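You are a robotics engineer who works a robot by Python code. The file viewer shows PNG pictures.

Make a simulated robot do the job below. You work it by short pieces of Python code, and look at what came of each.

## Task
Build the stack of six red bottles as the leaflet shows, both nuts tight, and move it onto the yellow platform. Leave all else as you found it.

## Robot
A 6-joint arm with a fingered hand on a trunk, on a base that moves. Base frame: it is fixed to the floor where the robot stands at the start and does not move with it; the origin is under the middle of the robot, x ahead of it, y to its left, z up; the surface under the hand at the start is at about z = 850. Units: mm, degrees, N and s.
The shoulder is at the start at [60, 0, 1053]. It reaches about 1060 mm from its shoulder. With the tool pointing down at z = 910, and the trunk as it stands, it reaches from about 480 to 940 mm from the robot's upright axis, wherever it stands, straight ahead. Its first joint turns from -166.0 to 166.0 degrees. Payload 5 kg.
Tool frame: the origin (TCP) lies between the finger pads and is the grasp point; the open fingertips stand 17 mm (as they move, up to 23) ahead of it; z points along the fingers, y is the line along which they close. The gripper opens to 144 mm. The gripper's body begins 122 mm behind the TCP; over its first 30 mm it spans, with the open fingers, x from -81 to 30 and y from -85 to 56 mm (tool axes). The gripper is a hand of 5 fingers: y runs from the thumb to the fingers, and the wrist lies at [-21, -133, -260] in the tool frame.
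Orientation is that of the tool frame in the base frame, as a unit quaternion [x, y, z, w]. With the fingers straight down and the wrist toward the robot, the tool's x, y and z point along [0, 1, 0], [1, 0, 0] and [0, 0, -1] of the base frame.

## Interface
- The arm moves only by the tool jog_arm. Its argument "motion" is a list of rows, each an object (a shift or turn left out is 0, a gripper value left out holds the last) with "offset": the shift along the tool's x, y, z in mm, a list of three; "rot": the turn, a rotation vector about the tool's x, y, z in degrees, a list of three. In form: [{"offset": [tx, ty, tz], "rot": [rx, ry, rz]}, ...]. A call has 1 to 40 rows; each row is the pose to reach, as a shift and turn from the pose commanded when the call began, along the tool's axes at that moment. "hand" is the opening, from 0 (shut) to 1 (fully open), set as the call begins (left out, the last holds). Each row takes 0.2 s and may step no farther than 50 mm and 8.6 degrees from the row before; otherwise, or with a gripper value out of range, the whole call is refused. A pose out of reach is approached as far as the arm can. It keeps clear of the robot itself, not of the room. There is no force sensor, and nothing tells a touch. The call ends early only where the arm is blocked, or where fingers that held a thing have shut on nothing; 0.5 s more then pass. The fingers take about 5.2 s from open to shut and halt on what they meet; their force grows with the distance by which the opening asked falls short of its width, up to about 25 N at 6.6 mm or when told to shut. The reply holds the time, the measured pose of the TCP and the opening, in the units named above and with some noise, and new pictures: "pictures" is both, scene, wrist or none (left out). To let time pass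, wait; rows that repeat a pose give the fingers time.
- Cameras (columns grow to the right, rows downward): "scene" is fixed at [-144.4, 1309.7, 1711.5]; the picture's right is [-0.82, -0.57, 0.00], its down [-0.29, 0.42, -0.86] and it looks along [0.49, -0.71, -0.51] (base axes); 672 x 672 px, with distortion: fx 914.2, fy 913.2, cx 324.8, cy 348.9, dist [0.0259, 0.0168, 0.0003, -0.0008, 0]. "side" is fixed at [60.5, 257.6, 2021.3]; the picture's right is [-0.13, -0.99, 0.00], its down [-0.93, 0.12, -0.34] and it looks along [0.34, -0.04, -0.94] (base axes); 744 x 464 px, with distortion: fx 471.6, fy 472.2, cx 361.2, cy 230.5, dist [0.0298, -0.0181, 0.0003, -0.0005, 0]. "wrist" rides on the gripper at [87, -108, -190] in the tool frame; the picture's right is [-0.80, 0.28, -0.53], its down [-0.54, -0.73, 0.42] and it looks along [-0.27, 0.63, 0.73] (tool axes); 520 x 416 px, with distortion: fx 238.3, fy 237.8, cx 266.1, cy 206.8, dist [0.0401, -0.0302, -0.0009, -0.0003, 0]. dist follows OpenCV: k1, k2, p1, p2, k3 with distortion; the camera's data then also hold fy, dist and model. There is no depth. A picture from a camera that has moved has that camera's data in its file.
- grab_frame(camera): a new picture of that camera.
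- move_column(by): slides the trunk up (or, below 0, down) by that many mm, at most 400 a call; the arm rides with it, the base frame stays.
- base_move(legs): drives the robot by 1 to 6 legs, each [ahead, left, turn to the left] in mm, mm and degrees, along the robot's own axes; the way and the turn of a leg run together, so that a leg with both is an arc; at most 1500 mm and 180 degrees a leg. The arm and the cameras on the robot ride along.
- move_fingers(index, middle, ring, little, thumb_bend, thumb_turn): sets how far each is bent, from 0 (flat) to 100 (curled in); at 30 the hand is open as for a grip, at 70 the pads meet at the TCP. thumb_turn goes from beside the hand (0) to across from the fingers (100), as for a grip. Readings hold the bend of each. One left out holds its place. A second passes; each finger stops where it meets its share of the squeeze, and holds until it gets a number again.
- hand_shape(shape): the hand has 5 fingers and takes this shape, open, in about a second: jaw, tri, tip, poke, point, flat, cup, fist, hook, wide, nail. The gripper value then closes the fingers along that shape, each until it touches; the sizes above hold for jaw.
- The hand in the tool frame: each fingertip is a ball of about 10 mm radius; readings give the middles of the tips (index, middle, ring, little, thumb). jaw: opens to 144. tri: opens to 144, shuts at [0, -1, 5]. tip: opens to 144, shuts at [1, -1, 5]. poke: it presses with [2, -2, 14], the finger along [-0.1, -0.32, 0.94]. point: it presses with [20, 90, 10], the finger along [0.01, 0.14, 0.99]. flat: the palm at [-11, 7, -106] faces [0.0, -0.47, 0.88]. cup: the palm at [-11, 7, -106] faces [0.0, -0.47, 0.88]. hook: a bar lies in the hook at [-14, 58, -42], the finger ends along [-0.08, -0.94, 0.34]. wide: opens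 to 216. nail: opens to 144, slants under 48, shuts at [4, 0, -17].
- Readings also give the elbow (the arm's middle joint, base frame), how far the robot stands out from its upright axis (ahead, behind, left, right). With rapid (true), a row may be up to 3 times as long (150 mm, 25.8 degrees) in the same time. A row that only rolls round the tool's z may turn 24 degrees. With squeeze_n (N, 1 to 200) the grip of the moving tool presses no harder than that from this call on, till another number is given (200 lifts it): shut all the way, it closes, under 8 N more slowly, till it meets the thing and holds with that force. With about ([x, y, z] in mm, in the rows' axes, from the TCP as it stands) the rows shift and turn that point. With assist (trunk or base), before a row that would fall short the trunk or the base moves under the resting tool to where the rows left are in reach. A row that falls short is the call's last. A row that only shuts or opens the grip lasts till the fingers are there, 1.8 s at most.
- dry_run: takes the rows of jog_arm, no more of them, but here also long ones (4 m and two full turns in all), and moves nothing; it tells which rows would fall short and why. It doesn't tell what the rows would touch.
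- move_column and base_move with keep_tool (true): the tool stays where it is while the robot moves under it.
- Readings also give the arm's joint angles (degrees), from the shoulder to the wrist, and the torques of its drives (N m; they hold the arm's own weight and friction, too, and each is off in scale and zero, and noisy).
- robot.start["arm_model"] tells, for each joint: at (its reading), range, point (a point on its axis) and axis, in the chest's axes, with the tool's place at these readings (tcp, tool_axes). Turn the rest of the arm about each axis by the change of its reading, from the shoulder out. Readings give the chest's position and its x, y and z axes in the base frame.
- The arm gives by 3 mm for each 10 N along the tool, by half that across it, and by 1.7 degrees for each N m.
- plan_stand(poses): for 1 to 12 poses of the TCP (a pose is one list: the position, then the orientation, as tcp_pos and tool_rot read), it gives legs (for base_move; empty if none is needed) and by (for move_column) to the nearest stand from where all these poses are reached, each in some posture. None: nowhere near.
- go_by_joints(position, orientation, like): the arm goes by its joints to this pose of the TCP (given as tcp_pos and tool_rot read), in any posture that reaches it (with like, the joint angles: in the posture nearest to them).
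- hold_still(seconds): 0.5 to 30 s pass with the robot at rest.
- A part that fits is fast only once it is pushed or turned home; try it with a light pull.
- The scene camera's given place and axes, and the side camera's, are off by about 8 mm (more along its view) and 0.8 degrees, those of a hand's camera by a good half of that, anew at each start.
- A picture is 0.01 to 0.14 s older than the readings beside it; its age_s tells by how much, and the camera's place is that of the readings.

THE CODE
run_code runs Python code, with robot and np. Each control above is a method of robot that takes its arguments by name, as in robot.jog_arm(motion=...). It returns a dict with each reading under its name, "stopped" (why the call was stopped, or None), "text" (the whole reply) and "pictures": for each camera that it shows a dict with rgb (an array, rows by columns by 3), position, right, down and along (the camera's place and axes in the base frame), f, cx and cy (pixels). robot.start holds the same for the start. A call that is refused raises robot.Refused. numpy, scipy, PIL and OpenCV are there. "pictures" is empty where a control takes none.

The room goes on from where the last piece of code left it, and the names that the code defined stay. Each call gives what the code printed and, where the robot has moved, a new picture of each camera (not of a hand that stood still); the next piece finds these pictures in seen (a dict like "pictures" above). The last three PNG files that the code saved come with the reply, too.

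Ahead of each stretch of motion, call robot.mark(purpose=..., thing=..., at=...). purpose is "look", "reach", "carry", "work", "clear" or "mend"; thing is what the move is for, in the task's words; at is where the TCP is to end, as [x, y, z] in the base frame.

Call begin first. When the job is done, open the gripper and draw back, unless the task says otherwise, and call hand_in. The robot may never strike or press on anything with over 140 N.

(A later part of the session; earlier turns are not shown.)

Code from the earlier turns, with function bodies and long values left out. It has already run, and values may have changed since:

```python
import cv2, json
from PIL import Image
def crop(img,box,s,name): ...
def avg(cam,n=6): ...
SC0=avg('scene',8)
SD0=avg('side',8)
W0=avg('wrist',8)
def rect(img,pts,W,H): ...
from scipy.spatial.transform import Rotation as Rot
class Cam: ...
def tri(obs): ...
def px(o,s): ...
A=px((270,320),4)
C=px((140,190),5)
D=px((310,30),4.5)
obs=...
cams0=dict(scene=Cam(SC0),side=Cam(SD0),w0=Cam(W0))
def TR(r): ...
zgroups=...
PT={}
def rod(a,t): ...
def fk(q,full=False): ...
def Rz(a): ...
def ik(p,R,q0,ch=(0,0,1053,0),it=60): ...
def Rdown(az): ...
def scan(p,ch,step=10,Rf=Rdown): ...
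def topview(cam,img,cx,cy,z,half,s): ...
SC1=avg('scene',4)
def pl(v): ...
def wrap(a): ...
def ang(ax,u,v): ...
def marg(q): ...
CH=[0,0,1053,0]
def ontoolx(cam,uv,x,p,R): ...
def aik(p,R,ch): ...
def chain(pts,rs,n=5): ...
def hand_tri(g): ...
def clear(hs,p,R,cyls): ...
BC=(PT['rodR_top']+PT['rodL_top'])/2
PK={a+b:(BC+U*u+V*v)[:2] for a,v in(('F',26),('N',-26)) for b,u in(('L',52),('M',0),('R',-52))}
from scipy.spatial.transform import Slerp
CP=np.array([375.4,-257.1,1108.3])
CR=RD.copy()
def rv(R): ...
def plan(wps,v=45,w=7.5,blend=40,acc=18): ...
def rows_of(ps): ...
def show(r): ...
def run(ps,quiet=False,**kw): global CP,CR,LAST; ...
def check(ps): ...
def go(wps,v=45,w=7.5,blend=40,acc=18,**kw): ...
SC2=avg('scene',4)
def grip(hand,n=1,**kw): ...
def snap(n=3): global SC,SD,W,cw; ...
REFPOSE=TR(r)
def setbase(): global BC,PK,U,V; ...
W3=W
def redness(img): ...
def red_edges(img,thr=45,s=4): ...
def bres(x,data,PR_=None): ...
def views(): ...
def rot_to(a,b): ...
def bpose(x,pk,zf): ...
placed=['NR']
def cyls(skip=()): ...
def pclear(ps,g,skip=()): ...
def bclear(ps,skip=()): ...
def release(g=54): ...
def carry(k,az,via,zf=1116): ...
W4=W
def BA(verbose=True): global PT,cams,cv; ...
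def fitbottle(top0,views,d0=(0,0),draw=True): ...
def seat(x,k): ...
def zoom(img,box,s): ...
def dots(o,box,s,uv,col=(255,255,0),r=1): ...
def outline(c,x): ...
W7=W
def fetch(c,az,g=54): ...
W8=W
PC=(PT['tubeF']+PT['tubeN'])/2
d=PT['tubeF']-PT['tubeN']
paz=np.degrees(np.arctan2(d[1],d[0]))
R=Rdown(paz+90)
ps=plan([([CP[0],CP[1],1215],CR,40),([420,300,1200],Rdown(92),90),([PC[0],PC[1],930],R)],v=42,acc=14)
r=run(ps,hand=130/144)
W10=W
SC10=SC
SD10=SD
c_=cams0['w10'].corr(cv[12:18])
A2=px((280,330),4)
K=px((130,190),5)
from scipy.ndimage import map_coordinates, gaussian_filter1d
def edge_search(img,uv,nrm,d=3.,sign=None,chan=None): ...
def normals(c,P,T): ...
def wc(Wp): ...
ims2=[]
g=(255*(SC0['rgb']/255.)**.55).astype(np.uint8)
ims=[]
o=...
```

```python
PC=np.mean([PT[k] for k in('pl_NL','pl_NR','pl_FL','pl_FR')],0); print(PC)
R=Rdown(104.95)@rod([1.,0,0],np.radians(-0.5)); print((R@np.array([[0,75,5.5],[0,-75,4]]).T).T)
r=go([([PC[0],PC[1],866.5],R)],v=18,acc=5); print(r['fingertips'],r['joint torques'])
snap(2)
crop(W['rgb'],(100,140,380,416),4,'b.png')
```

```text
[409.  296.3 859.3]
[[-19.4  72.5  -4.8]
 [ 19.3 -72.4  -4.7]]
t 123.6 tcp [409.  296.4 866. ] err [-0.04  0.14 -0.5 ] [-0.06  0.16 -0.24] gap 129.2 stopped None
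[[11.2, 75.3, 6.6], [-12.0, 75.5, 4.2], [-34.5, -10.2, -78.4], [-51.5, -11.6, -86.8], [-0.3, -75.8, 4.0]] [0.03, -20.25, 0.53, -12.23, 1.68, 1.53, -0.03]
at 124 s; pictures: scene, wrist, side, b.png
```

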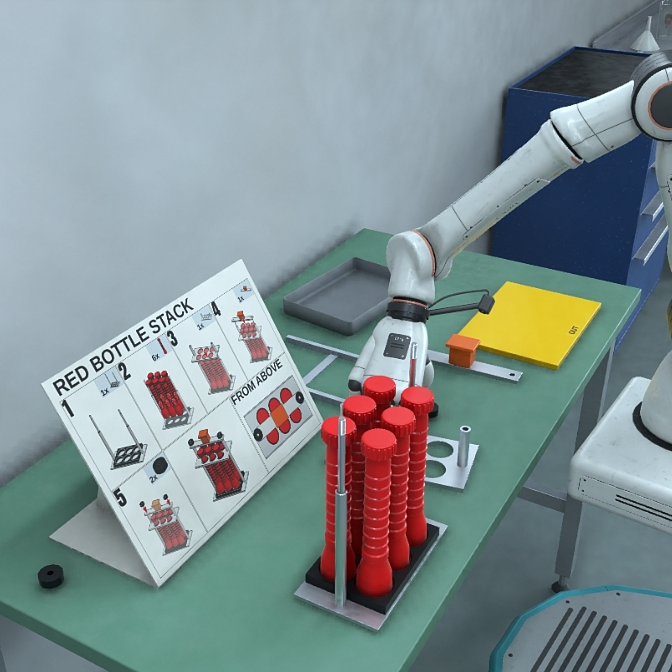

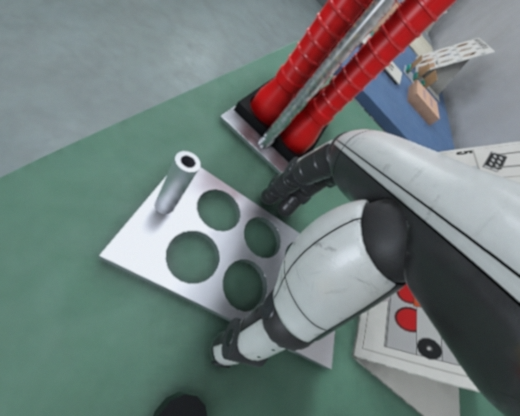

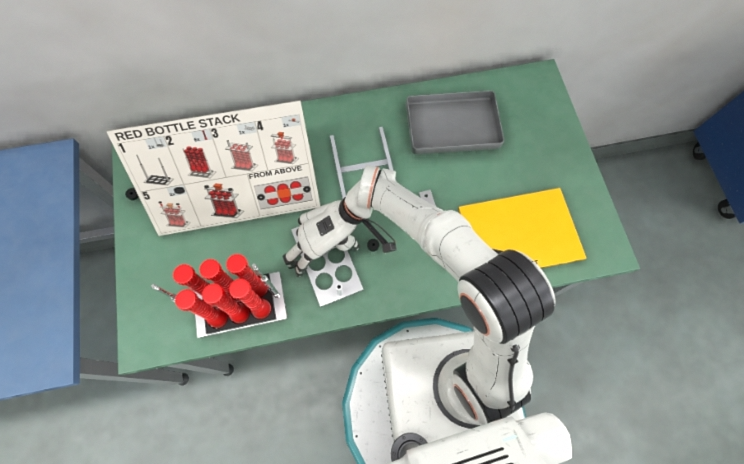

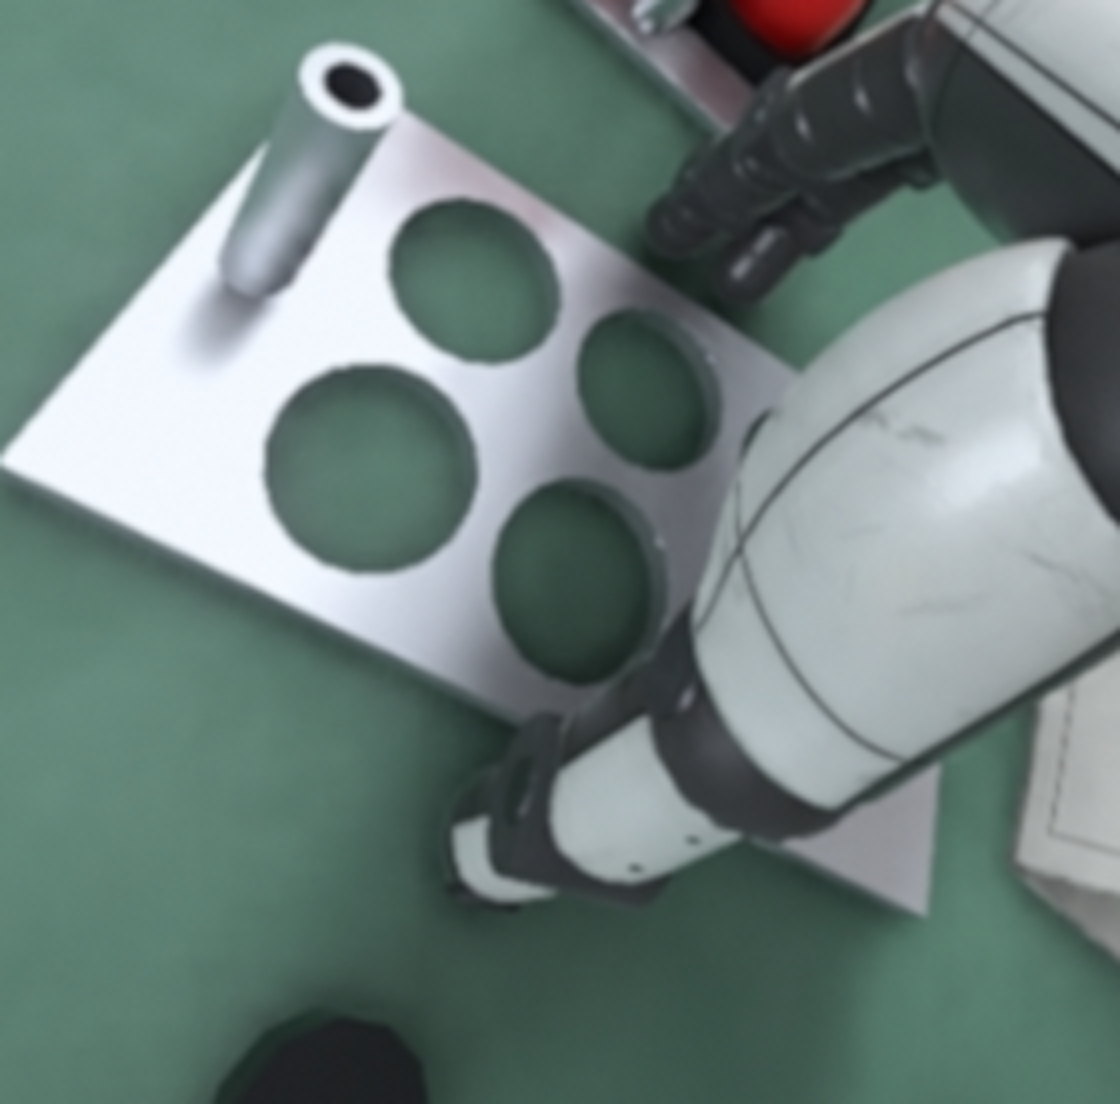

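```python
W11=W
r=run([(CP+[0,0,-1.5],CR)]); print(r['fingertips'],r['joint torques'])
r=grip(0,squeeze_n=20); print(r['fingertips'],r['joint torques'])
snap(2)
crop(W['rgb'],(90,140,380,416),4,'b.png')
```

```text
t 124.3 tcp [409.5 295.4 865.9] err [ 0.46 -0.86  0.9 ] [ 0.07  0.06 -0.13] gap 129.2 stopped None
[[11.2, 75.3, 6.6], [-12.0, 75.5, 4.2], [-34.5, -10.2, -78.4], [-51.5, -11.6, -86.8], [-0.3, -75.8, 4.0]] [1.68, -19.75, 1.01, -11.44, 1.37, 1.24, -0.02]
t 126.0 tcp [409.4 295.8 866.4] err [ 0.36 -0.46  1.4 ] [ 0.07  0.06 -0.25] gap 108.7 stopped None
[[12.4, 65.1, 4.7], [-12.2, 64.2, 5.2], [-35.4, -9.3, -82.9], [-51.9, -10.8, -90.7], [0.3, -64.9, 4.5]] [1.17, -19.47, 0.82, -10.59, 1.33, 1.03, -0.04]
at 126 s; pictures: scene, wrist, side, b.png
```

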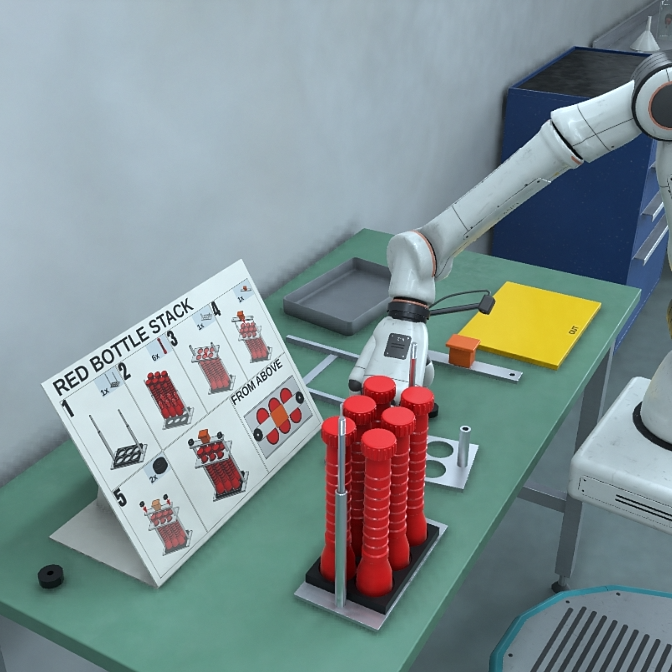

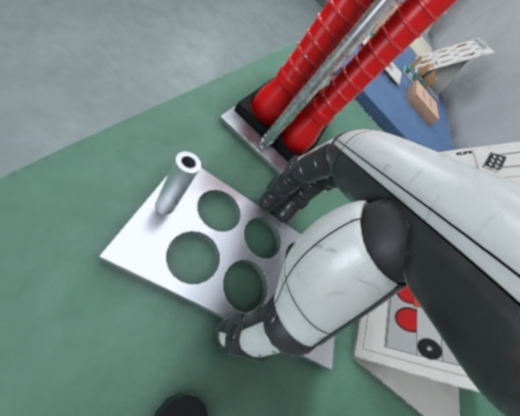

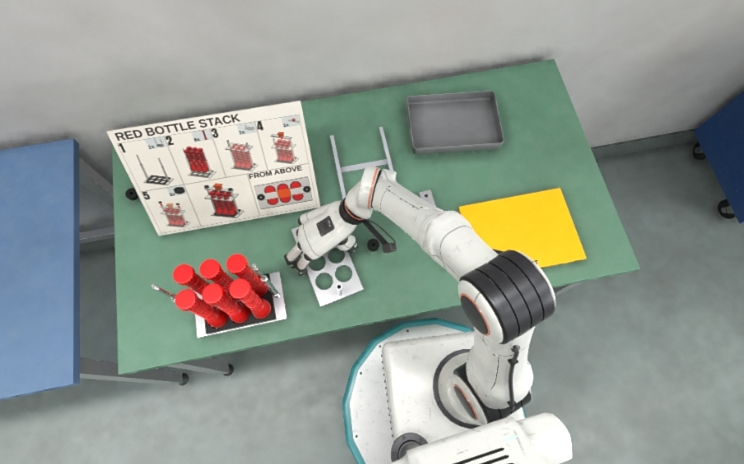

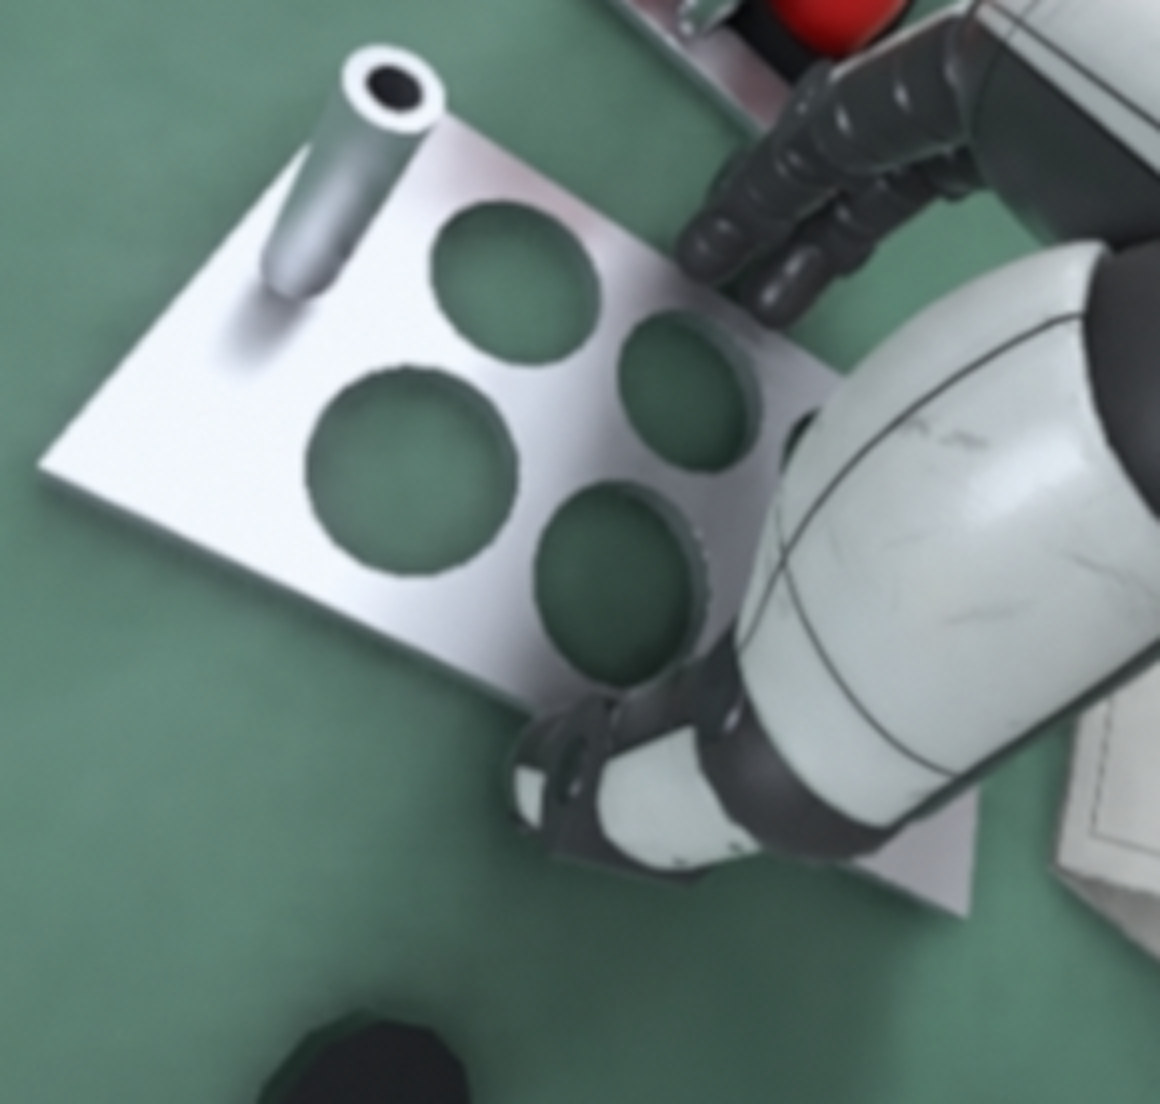

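```python
W12=W
robot.mark(purpose='carry',thing='plate with six holes',at=[float(BC[0]),float(BC[1]),1052])
r=go([(CP+[0,0,30],CR)],v=8,acc=4); print(r['fingertips'],r['joint torques'])
snap(2)
crop(W['rgb'],(90,140,380,416),4,'b.png')
```

```text
time_s: 127.2
tcp_pos: [410.1, 295.9, 891.0]
tool_rot: [-0.128, 0.992, 0.004, -0.001]
finger_gap: 90.8
shape: tri
bend: [45.0, 44.0, 96.0, 97.0, 45.0, 99.0]
fingertips: [[10.8, 55.3, 5.9], [-11.9, 57.2, 5.1], [-35.2, -10.0, -79.9], [-51.8, -12.2, -89.9], [0.0, -54.8, 3.8]]
joint angles: [-22.6, 11.0, 0.0, 120.6, 31.2, 63.2, -130.6]
joint torques: [0.5, -19.2, 1.12, -12.32, 1.62, 1.57, 0.02]
elbow: [159.7, 37.6, 1393.0]
joints allow a turn about the tool's z of: [50.0, -50.0]
trunk travel left (down, up): [-462.0, 128.0]
robot x, y, heading: [1.4, -1.2, -0.2]
stands out: [530.0, 319.0, 398.0, 319.0]
chest position: [0.2, 2.1, 1052.4]
chest axes: [[1.0, 0.0, -0.0006], [0.0, 1.0, -0.001], [0.0006, 0.001, 1.0]]
stopped in row 5: the held thing left the tool; the commanded pose is now the measured one
Traceback (most recent call last):
  File "code35", line 4, in <module>
    r=go([(CP+[0,0,30],CR)],v=8,acc=4); print(r['fingertips'],r['joint torques'])
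  File "code10", line 44, in go
    return run(ps,**kw)
  File "code10", line 34, in run
    print(r['text']); CP,CR=TR(r); raise RuntimeError('stopped: '+str(r['stopped']))
                                   ^^^^^^^^^^^^^^^^^^^^^^^^^^^^^^^^^^^^^^^^^^^^^^^^^
RuntimeError: stopped: stopped in row 5: the held thing left the tool; the commanded pose is now the measured one
at 127 s; pictures: scene, wrist, side
```

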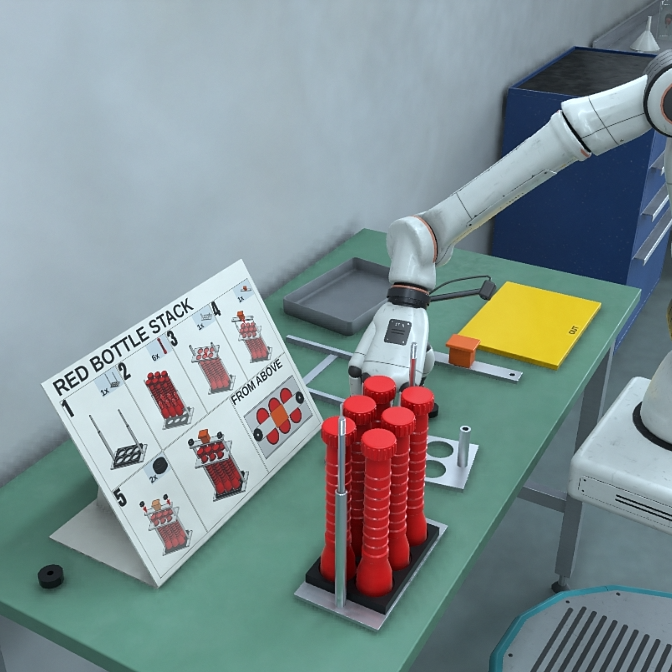

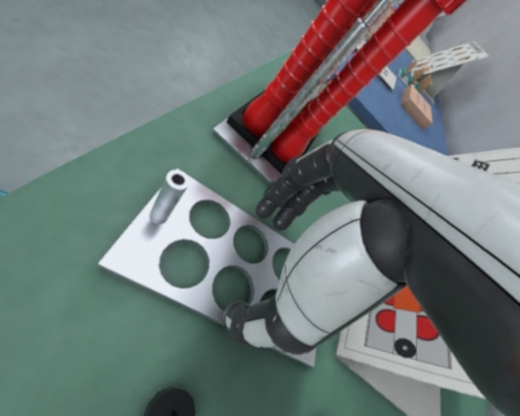

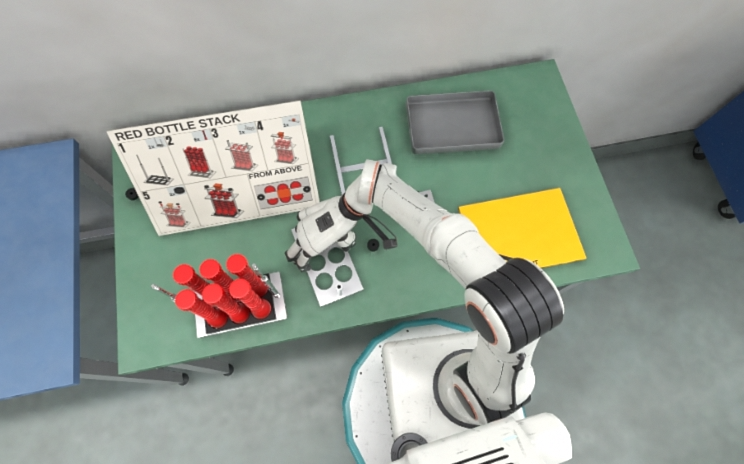

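```python
snap(3); W13=W
ims=[]
th=np.linspace(0,6.283,36)
for im,pose,tp in [(SC1['rgb'],([375.4,-257.1,1108.4],[0.708,0.706,0,0.001]),[[14.1,80.1,5.1],[-0.1,-83.3,2.4]]),(SC2['rgb'],([713.3,-2.4,1145.8],[0.61,0.793,-0.001,0]),[[11.4,42.4,6.1],[-0.5,-42.7,4.9]])]:
    R=Rot.from_quat(pose[1]).as_matrix(); row=[]
    for t in tp:
        P=R@t+pose[0]; c=cams['scene']; u=c.proj(P); box=(int(u[0])-16,int(u[1])-22,int(u[0])+16,int(u[1])+10)
        o=zoom((255*(im/255.)**.6).astype(np.uint8),box,18); dots(o,box,18,c.proj(P+10*(np.outer(np.cos(th),c.R[0])+np.outer(np.sin(th),c.R[1]))),r=2); row.append(o)
    ims.append(np.hstack(row))
Image.fromarray(np.vstack(ims)).save('a.png')
c=wc(W12); box=(190,170,320,350); o=zoom((255*(W12['rgb']/255.)**.7).astype(np.uint8),box,7)
R=Rot.from_quat([-0.128,0.992,0.004,-0.001]).as_matrix()
for t in [[12.4,65.1,4.7],[-12.2,64.2,5.2],[0.3,-64.9,4.5]]:
    P=R@t+[409.4,295.8,866.4]; dots(o,box,7,c.proj(P+10*(np.outer(np.cos(th),c.R[0])+np.outer(np.sin(th),c.R[1]))))
for v in(26,-26):
    for z,col in((859.3,(255,255,0)),(853.3,(255,0,0))):
        ce=PC+R[:,1]*v; dots(o,box,7,c.proj(np.c_[ce[0]+21.5*np.cos(th),ce[1]+21.5*np.sin(th),0*th+z]),col)
Image.fromarray(o).save('b.png')
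print(W13['r'].keys())
```

```text
dict_keys(['stopped', 'text', 'taken', 'pictures'])
at 130 s; pictures: a.png, b.png
```

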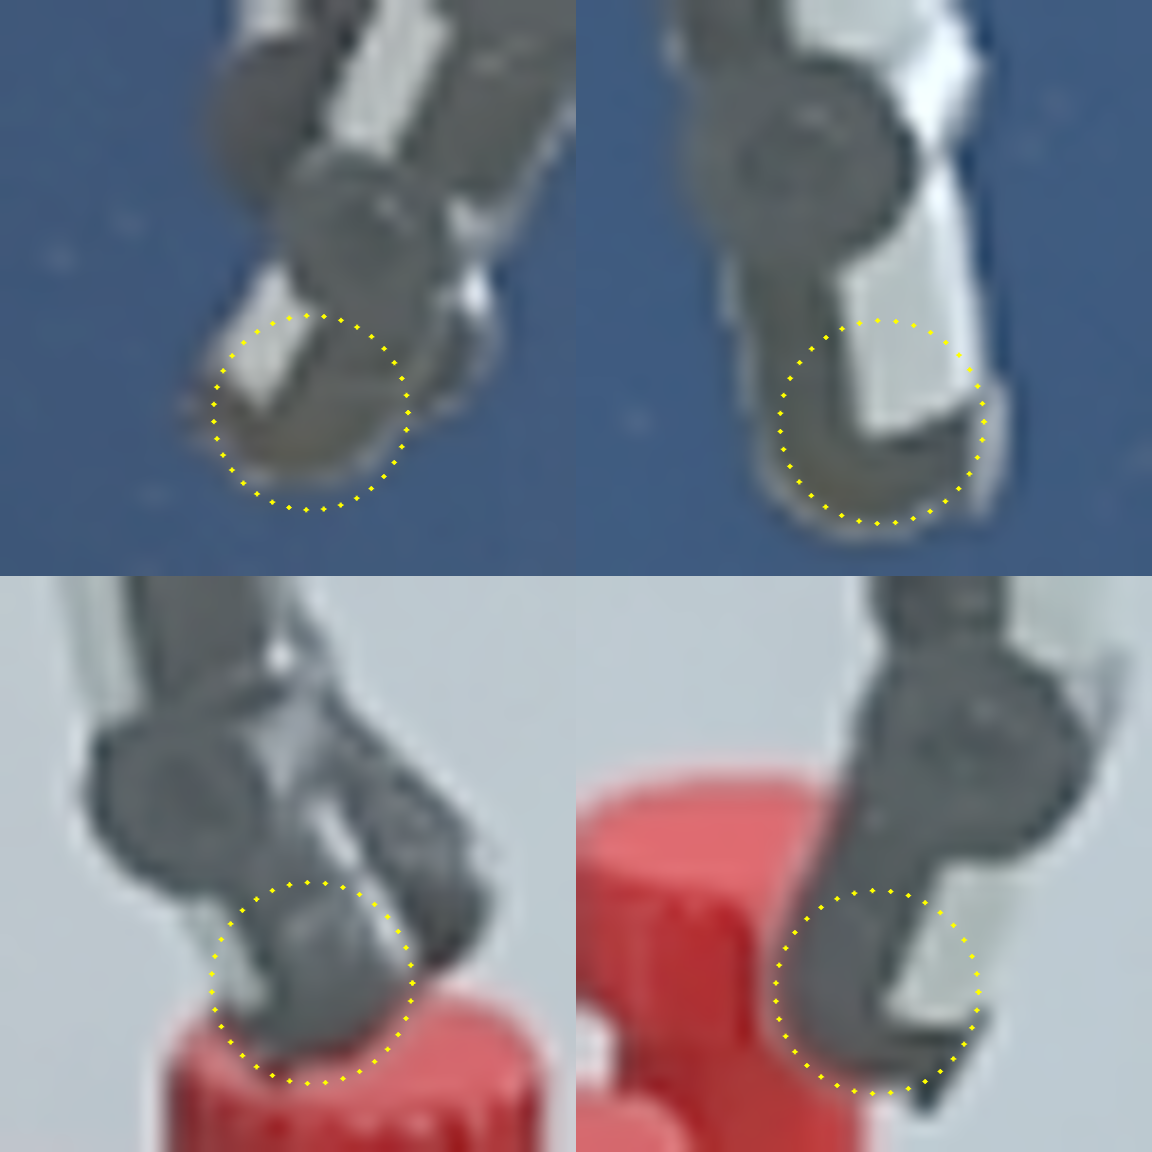

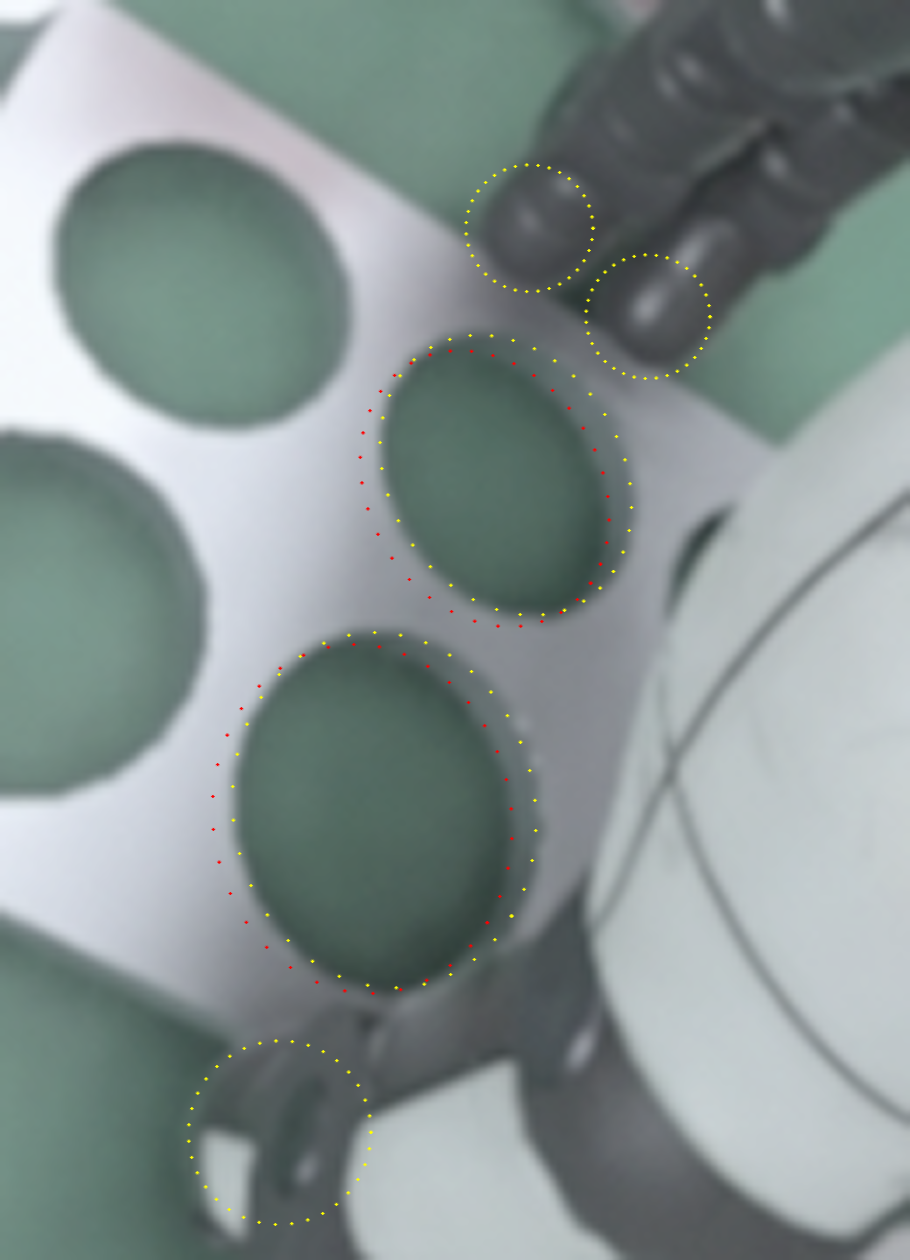

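```python
robot.mark(purpose='mend',thing='plate with six holes',at=[float(PC[0]),float(PC[1]),864])
R=Rdown(104.95)@rod([1.,0,0],np.radians(1.0))
p0=CP.copy(); sl=Slerp([0,1],Rot.from_matrix([CR,R])); t=np.array([PC[0],PC[1],881.])
r=run([(p0+(t-p0)*s,sl(s).as_matrix()) for s in np.linspace(0,1,22)[1:]],hand=124/144)
if r['finger_gap']<121: r=grip(124/144)
assert r['finger_gap']>121
print(r['fingertips'],r['joint torques'])
r=go([([PC[0],PC[1],861.5],R)],v=8,acc=4); print(r['fingertips'],r['joint torques'])
snap(2)
crop(W['rgb'],(90,140,380,416),4,'b.png')
```

```text
t 134.8 tcp [409.2 295.1 880.5] err [ 0.16 -1.16 -0.5 ] [-0.12 -0.23 -0.24] gap 125.8 stopped None
[[11.7, 72.3, 6.4], [-12.0, 72.0, 6.1], [-35.4, -10.4, -78.4], [-52.3, -11.9, -88.3], [-0.2, -72.7, 3.9]] [0.86, -20.94, 0.76, -12.73, 1.62, 1.29, 0.09]
t 136.4 tcp [410.8 297.1 866.6] err [1.76 0.84 5.1 ] [ 1.45  0.09 -0.02] gap 124.5 stopped None
[[11.7, 72.3, 6.4], [-11.8, 72.5, 5.3], [-35.4, -10.4, -78.4], [-52.3, -11.9, -88.3], [-0.2, -72.7, 3.9]] [0.72, -14.87, 0.67, -9.05, 0.51, -0.14, -0.05]
at 136 s; pictures: scene, wrist, side, b.png
```

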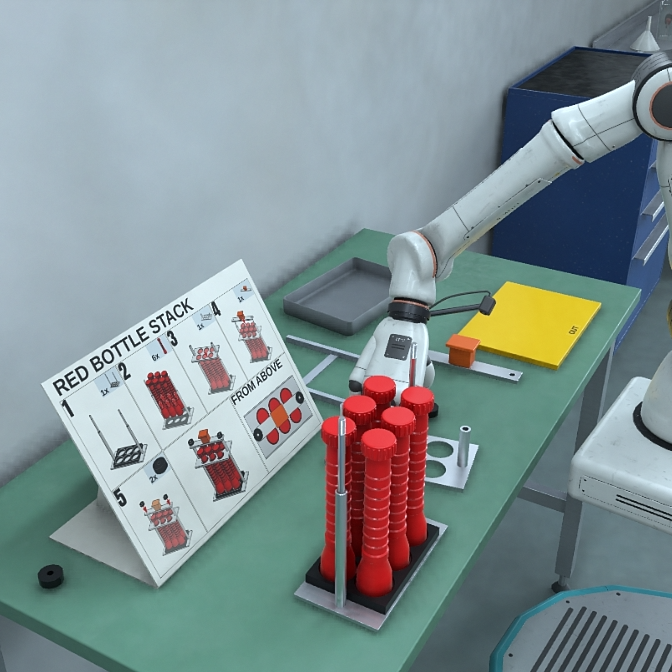

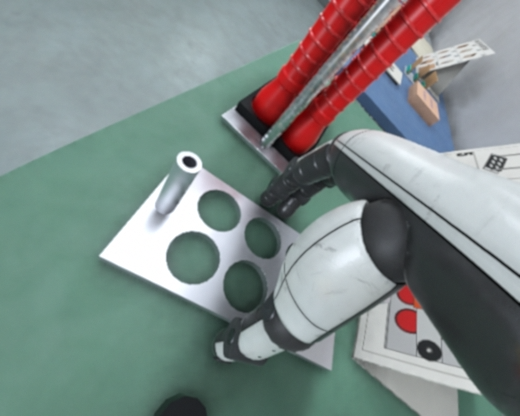

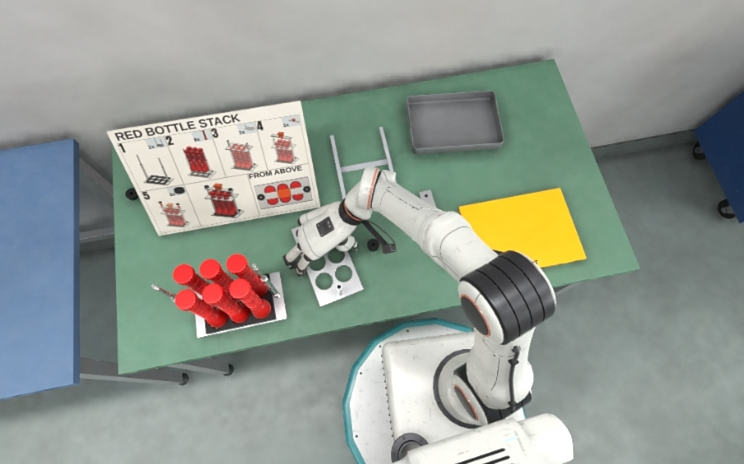

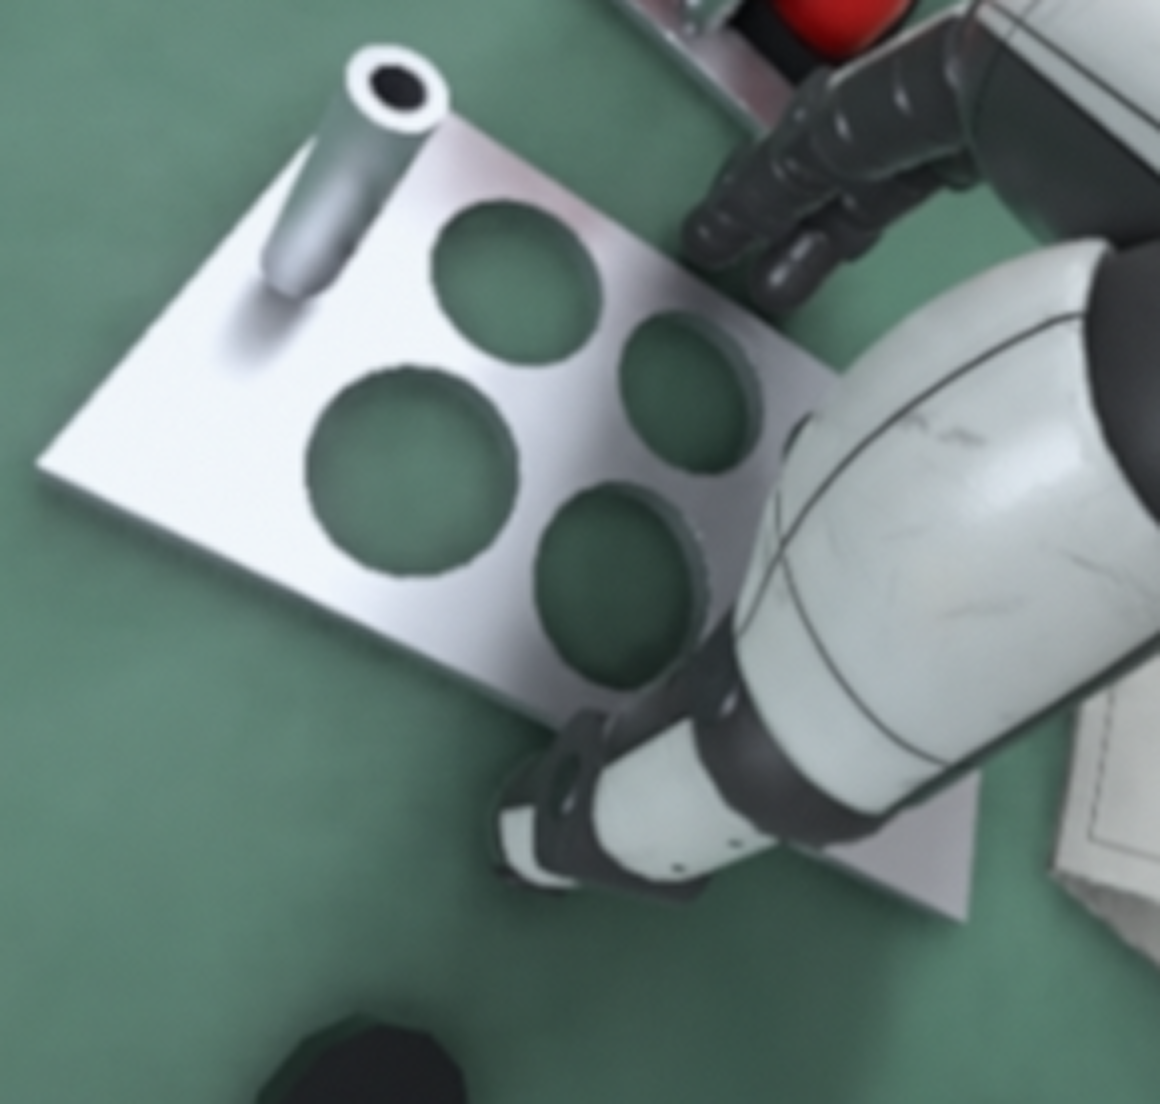

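```python
R=Rdown(104.95)@rod([1.,0,0],np.radians(-0.7))
r=run([(np.array([PC[0],PC[1],862.]),R)]*11,hand=0,squeeze_n=14); print(r['fingertips'],r['joint torques'])
snap(1); W14=W
try:
    r=go([(CP+[0,0,13],CR)],v=2.5,acc=2); print(r['fingertips'],r['joint torques'])
except RuntimeError as e: print(e); r=grip(60/144,n=1)
snap(2)
Image.fromarray(np.hstack([zoom(W14['rgb'],(90,140,380,416),2.5),zoom(W['rgb'],(90,140,380,416),2.5)])).save('b.png')
```

```text
t 138.7 tcp [410.4 296.7 867.1] err [1.36 0.44 5.1 ] [-0.08 -0.33  0.11] gap 106.0 stopped None
[[12.5, 64.8, 6.2], [-11.7, 64.2, 5.0], [-35.1, -9.1, -86.5], [-51.5, -9.3, -95.1], [0.4, -65.6, 4.2]] [0.79, -15.49, 1.32, -9.28, 0.83, 0.54, -0.06]
time_s: 140.5
tcp_pos: [408.2, 296.0, 876.3]
tool_rot: [-0.131, 0.991, 0.006, 0.0]
finger_gap: 86.3
shape: tri
bend: [45.0, 45.0, 99.0, 100.0, 47.0, 99.0]
fingertips: [[12.5, 54.9, 5.8], [-11.8, 54.0, 5.2], [-35.0, -9.1, -85.8], [-52.2, -10.8, -93.8], [0.0, -51.1, 3.8]]
joint angles: [-22.6, 12.4, 0.0, 121.4, 33.2, 61.5, -132.7]
joint torques: [0.34, -19.82, 0.93, -11.69, 1.69, 1.61, -0.03]
elbow: [161.8, 42.1, 1390.5]
joints allow a turn about the tool's z of: [50.0, -50.0]
trunk travel left (down, up): [-462.0, 128.0]
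robot x, y, heading: [1.4, -1.2, -0.2]
stands out: [530.0, 319.0, 397.0, 319.0]
chest position: [1.2, 0.5, 1052.8]
chest axes: [[1.0, 0.0, -0.0006], [0.0, 1.0, -0.0009], [0.0006, 0.0009, 1.0]]
stopped in row 7: the held thing left the tool; the commanded pose is now the measured one
stopped: stopped in row 7: the held thing left the tool; the commanded pose is now the measured one
t 141.6 tcp [408.1 296.2 876.3] err [-0.1  0.2  0. ] [ 0.11  0.02 -0.11] gap 58.6 stopped None
at 142 s; pictures: scene, wrist, side, b.png
```

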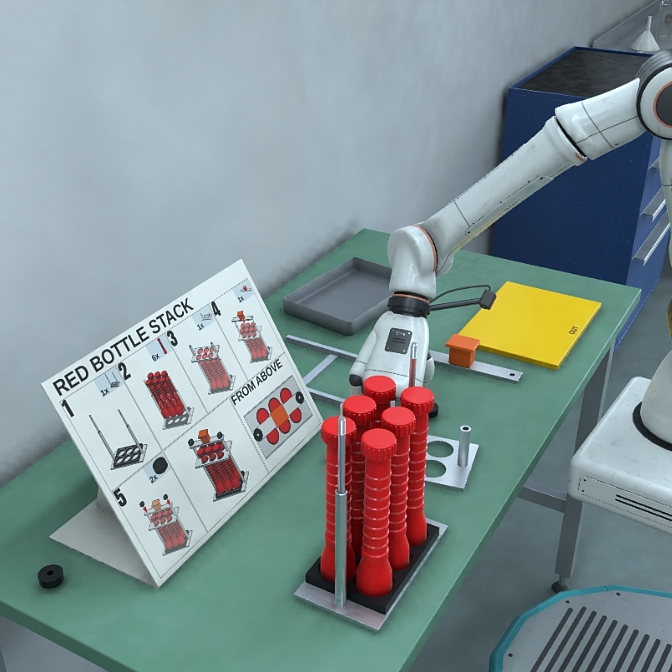

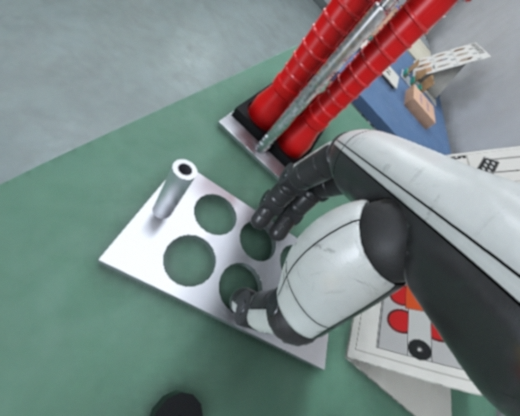

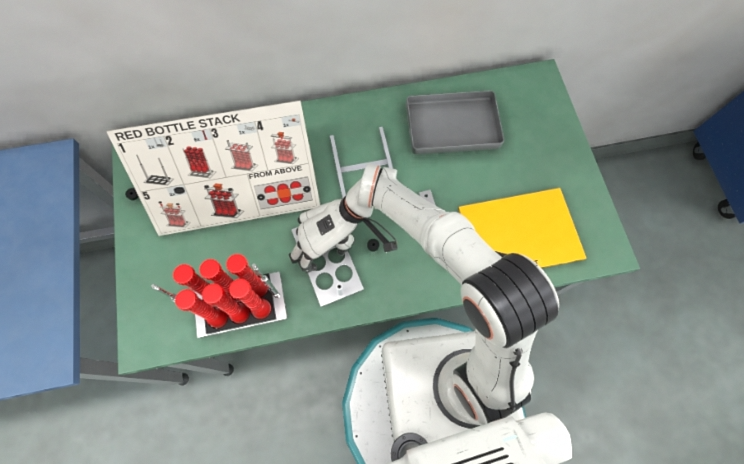

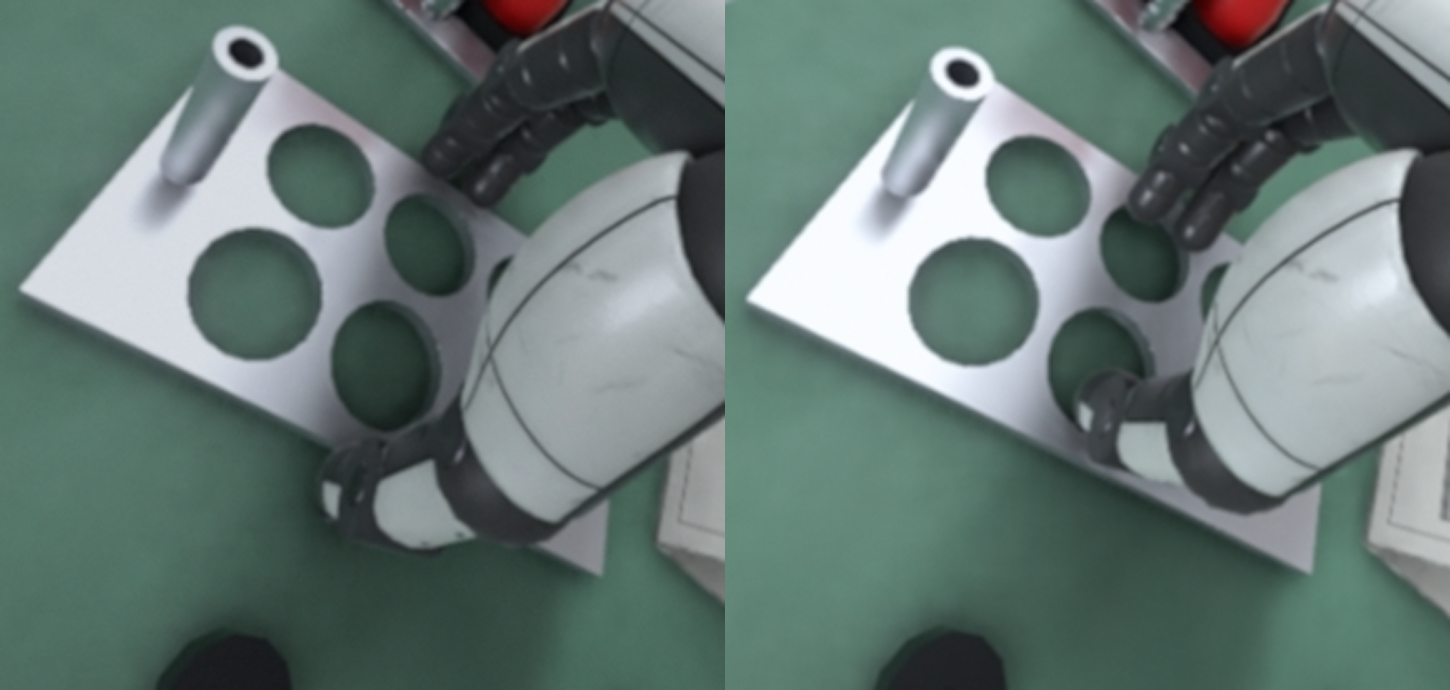

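```python
p,R=REFPOSE; K=px((280,120),5)
for nm,uv,x_ in [('iMCP',K(205,150),22),('iPIP',K(188,335),24),('iDIP',K(222,428),23),('mPIPback',K(140,312),-5),('tIP',K(432,415),12),('tMCP',K(478,285),8)]:
    print(nm,ontoolx(cams['scene'],uv,x_,p,R))
p,R=np.array([713.3,-2.4,1145.8]),Rot.from_quat([0.61,0.793,-0.001,0]).as_matrix(); K=px((280,50),6)
for nm,uv,x_ in [('iPIP',K(183,626),24),('iDIP',K(203,745),23),('mPIPback',K(125,595),-5),('tIP',K(567,742),12)]:
    print(nm,ontoolx(cams['scene'],uv,x_,p,R))
# middle finger from two cameras (first placing)
p,R=np.array([302.7,463.8,1128.4]),Rdown(80); K=px((290,250),3.3)
for nm,uv in [('mPIP side',K(312,350)),('iPIP side',K(405,350)),('mDIP side',K(340,415)),('iDIP side',K(418,422))]:
    print(nm,[ontoolx(cams['scene'],uv,x_,p,R) for x_ in ((-3,-5) if nm[0]=='m' else (23,21))])
n=np.cross(PT['lf_BL']-PT['lf_BR'],PT['lf_TR']-PT['lf_BR']); LN=n/np.linalg.norm(n)*np.sign(-n[0]); print(LN,PT['lf_BR'],PT['lf_TR'])
def Rt(az,th): return Rdown(az)@rod([1.,0,0],np.radians(th))
for th in(15,20,25,30):
    R=Rt(15,th)
    print(th,[(z,round(float((np.r_[500,320,z]+R@[-13,68,-50]-PT['lf_BR'])@LN-12),1)) for z in(900,905,910)],aik([500,320,905],R,CH)[0],aik([312,612,1210],Rt(95,th),CH)[0],aik([312,612,1095],Rt(95,th),CH)[0])
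for k,a in dict(HLn=D(160,780),HLf=D(98,477),HRn=D(393,738),HRf=D(319,439)).items(): print(k,cams['side'].atz(a,863))
print(tri([(cams['side'],D(393,738)),(cams['scene'],A(465,178))]),tri([(cams['side'],D(319,439)),(cams['scene'],A(72,65))]))
```

```text
iMCP [  22.    40.2 -118.2]
iPIP [ 24.   46.6 -50.3]
iDIP [ 23.   34.3 -16.3]
mPIPback [ -5.   75.9 -45.5]
tIP [ 12.  -41.2 -26.6]
tMCP [  8.  -56.  -75.3]
iPIP [ 24.   57.3 -52. ]
iDIP [ 23.  52. -16.]
mPIPback [ -5.   86.6 -49.2]
tIP [ 12.  -56.7 -25.6]
mPIP side [array([ -3. ,  57.1, -45.4]), array([ -5. ,  54.8, -43.6])]
iPIP side [array([ 23.,  38., -48.]), array([ 21. ,  35.5, -46.1])]
mDIP side [array([ -3. ,  40.5, -11.2]), array([-5. , 38.1, -9.2])]
iDIP side [array([ 23. ,  28.5, -14.2]), array([ 21. ,  26. , -12.2])]
[-0.9 -0.1  0.5] [553.5 298.3 856.6] [ 701.8  308.7 1117.5]
15 [(900, 0.5), (905, 3.0), (910, 5.4)] [-36.3  13.  111.2 -24.2  41.7  20. ] [-63.2  39.6  27.6 -26.7 114.9 -67.2] [-63.2  29.6  60.4 -12.5  84.8 -58.3]
Traceback (most recent call last):
  File "code39", line 16, in <module>
    print(th,[(z,round(float((np.r_[500,320,z]+R@[-13,68,-50]-PT['lf_BR'])@LN-12),1)) for z in(900,905,910)],aik([500,320,905],R,CH)[0],aik([312,612,1210],Rt(95,th),CH)[0],aik([312,612,1095],Rt(95,th),CH)[0])
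                                                                                                                                        ~~~~~~~~~~~~~~~~~~~~~~~~~~~~~~~~^^^
IndexError: list index out of range
at 142 s; pictures: none, as the robot has not moved
```

```python
R=Rt(15,15); TF=np.r_[PT['tubeF'][:2],912]-Rdown(15)@[0,1.1,0]
robot.mark(purpose='reach',thing='plate with six holes',at=TF.tolist())
ps=plan([([CP[0],CP[1],990],Rdown(98),50),([TF[0],TF[1],985],R,18),(TF+[0,0,38],R)],v=35,acc=12)
print(check(ps),np.array([aik(p,R_,CH)[0] for p,R_ in ps]))
r=run(ps,hand=30/144,squeeze_n=25); print(r['fingertips'])
snap(3); W15=W
crop(SC['rgb'],(270,270,430,450),6,'a.png')
crop(W['rgb'],(90,140,380,416),4,'b.png')
crop(SD['rgb'],(250,150,400,320),6,'c.png')
```

```text
25.787239520191648 [[ -22.8   11.6  121.2   32.5   61.9 -131.4]
 [ -22.9    9.3  121.    31.    63.  -128.4]
 [ -23.     5.8  120.2   28.5   64.9 -123.6]
 [ -23.1    3.   118.2   25.5   67.3 -118.3]
 [ -23.5    2.1  116.8   24.6   65.6 -110.6]
 [ -24.3    1.   117.1   24.1   61.4 -100.7]
 [ -25.3    0.3  117.2   22.7   57.2  -90.2]
 [ -26.5   -0.1  117.    20.3   53.4  -79. ]
 [ -27.8   -0.1  116.7   16.6   50.   -67. ]
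 [ -29.1    0.1  116.    11.7   47.4  -54.4]
 [ -30.6    0.7  115.1    5.6   45.8  -41.2]
 [ -32.     1.5  113.9   -1.2   45.5  -28. ]
 [ -33.3    2.7  112.3   -8.4   46.3  -15.2]
 [ -34.6    4.2  110.3  -15.2   48.4   -3.4]
 [ -35.8    6.   108.2  -21.4   51.2    7.2]
 [ -36.4    8.1  106.8  -25.    52.5   14. ]
 [ -36.3    9.3  108.   -24.6   49.7   15.5]
 [ -36.3    9.7  108.5  -24.5   48.6   16. ]]
t 145.7 tcp [500.1 319.3 948.9] err [ 1.12 -0.73 -1.1 ] [-0.02 -0.16  0.25] gap 27.7 stopped None
[[12.3, 25.4, 6.4], [-12.2, 25.1, 6.3], [-35.8, -9.4, -79.4], [-51.9, -10.0, -88.2], [0.1, -26.3, 4.3]]
at 146 s; pictures: scene, wrist, side, a.png, b.png, c.png
```

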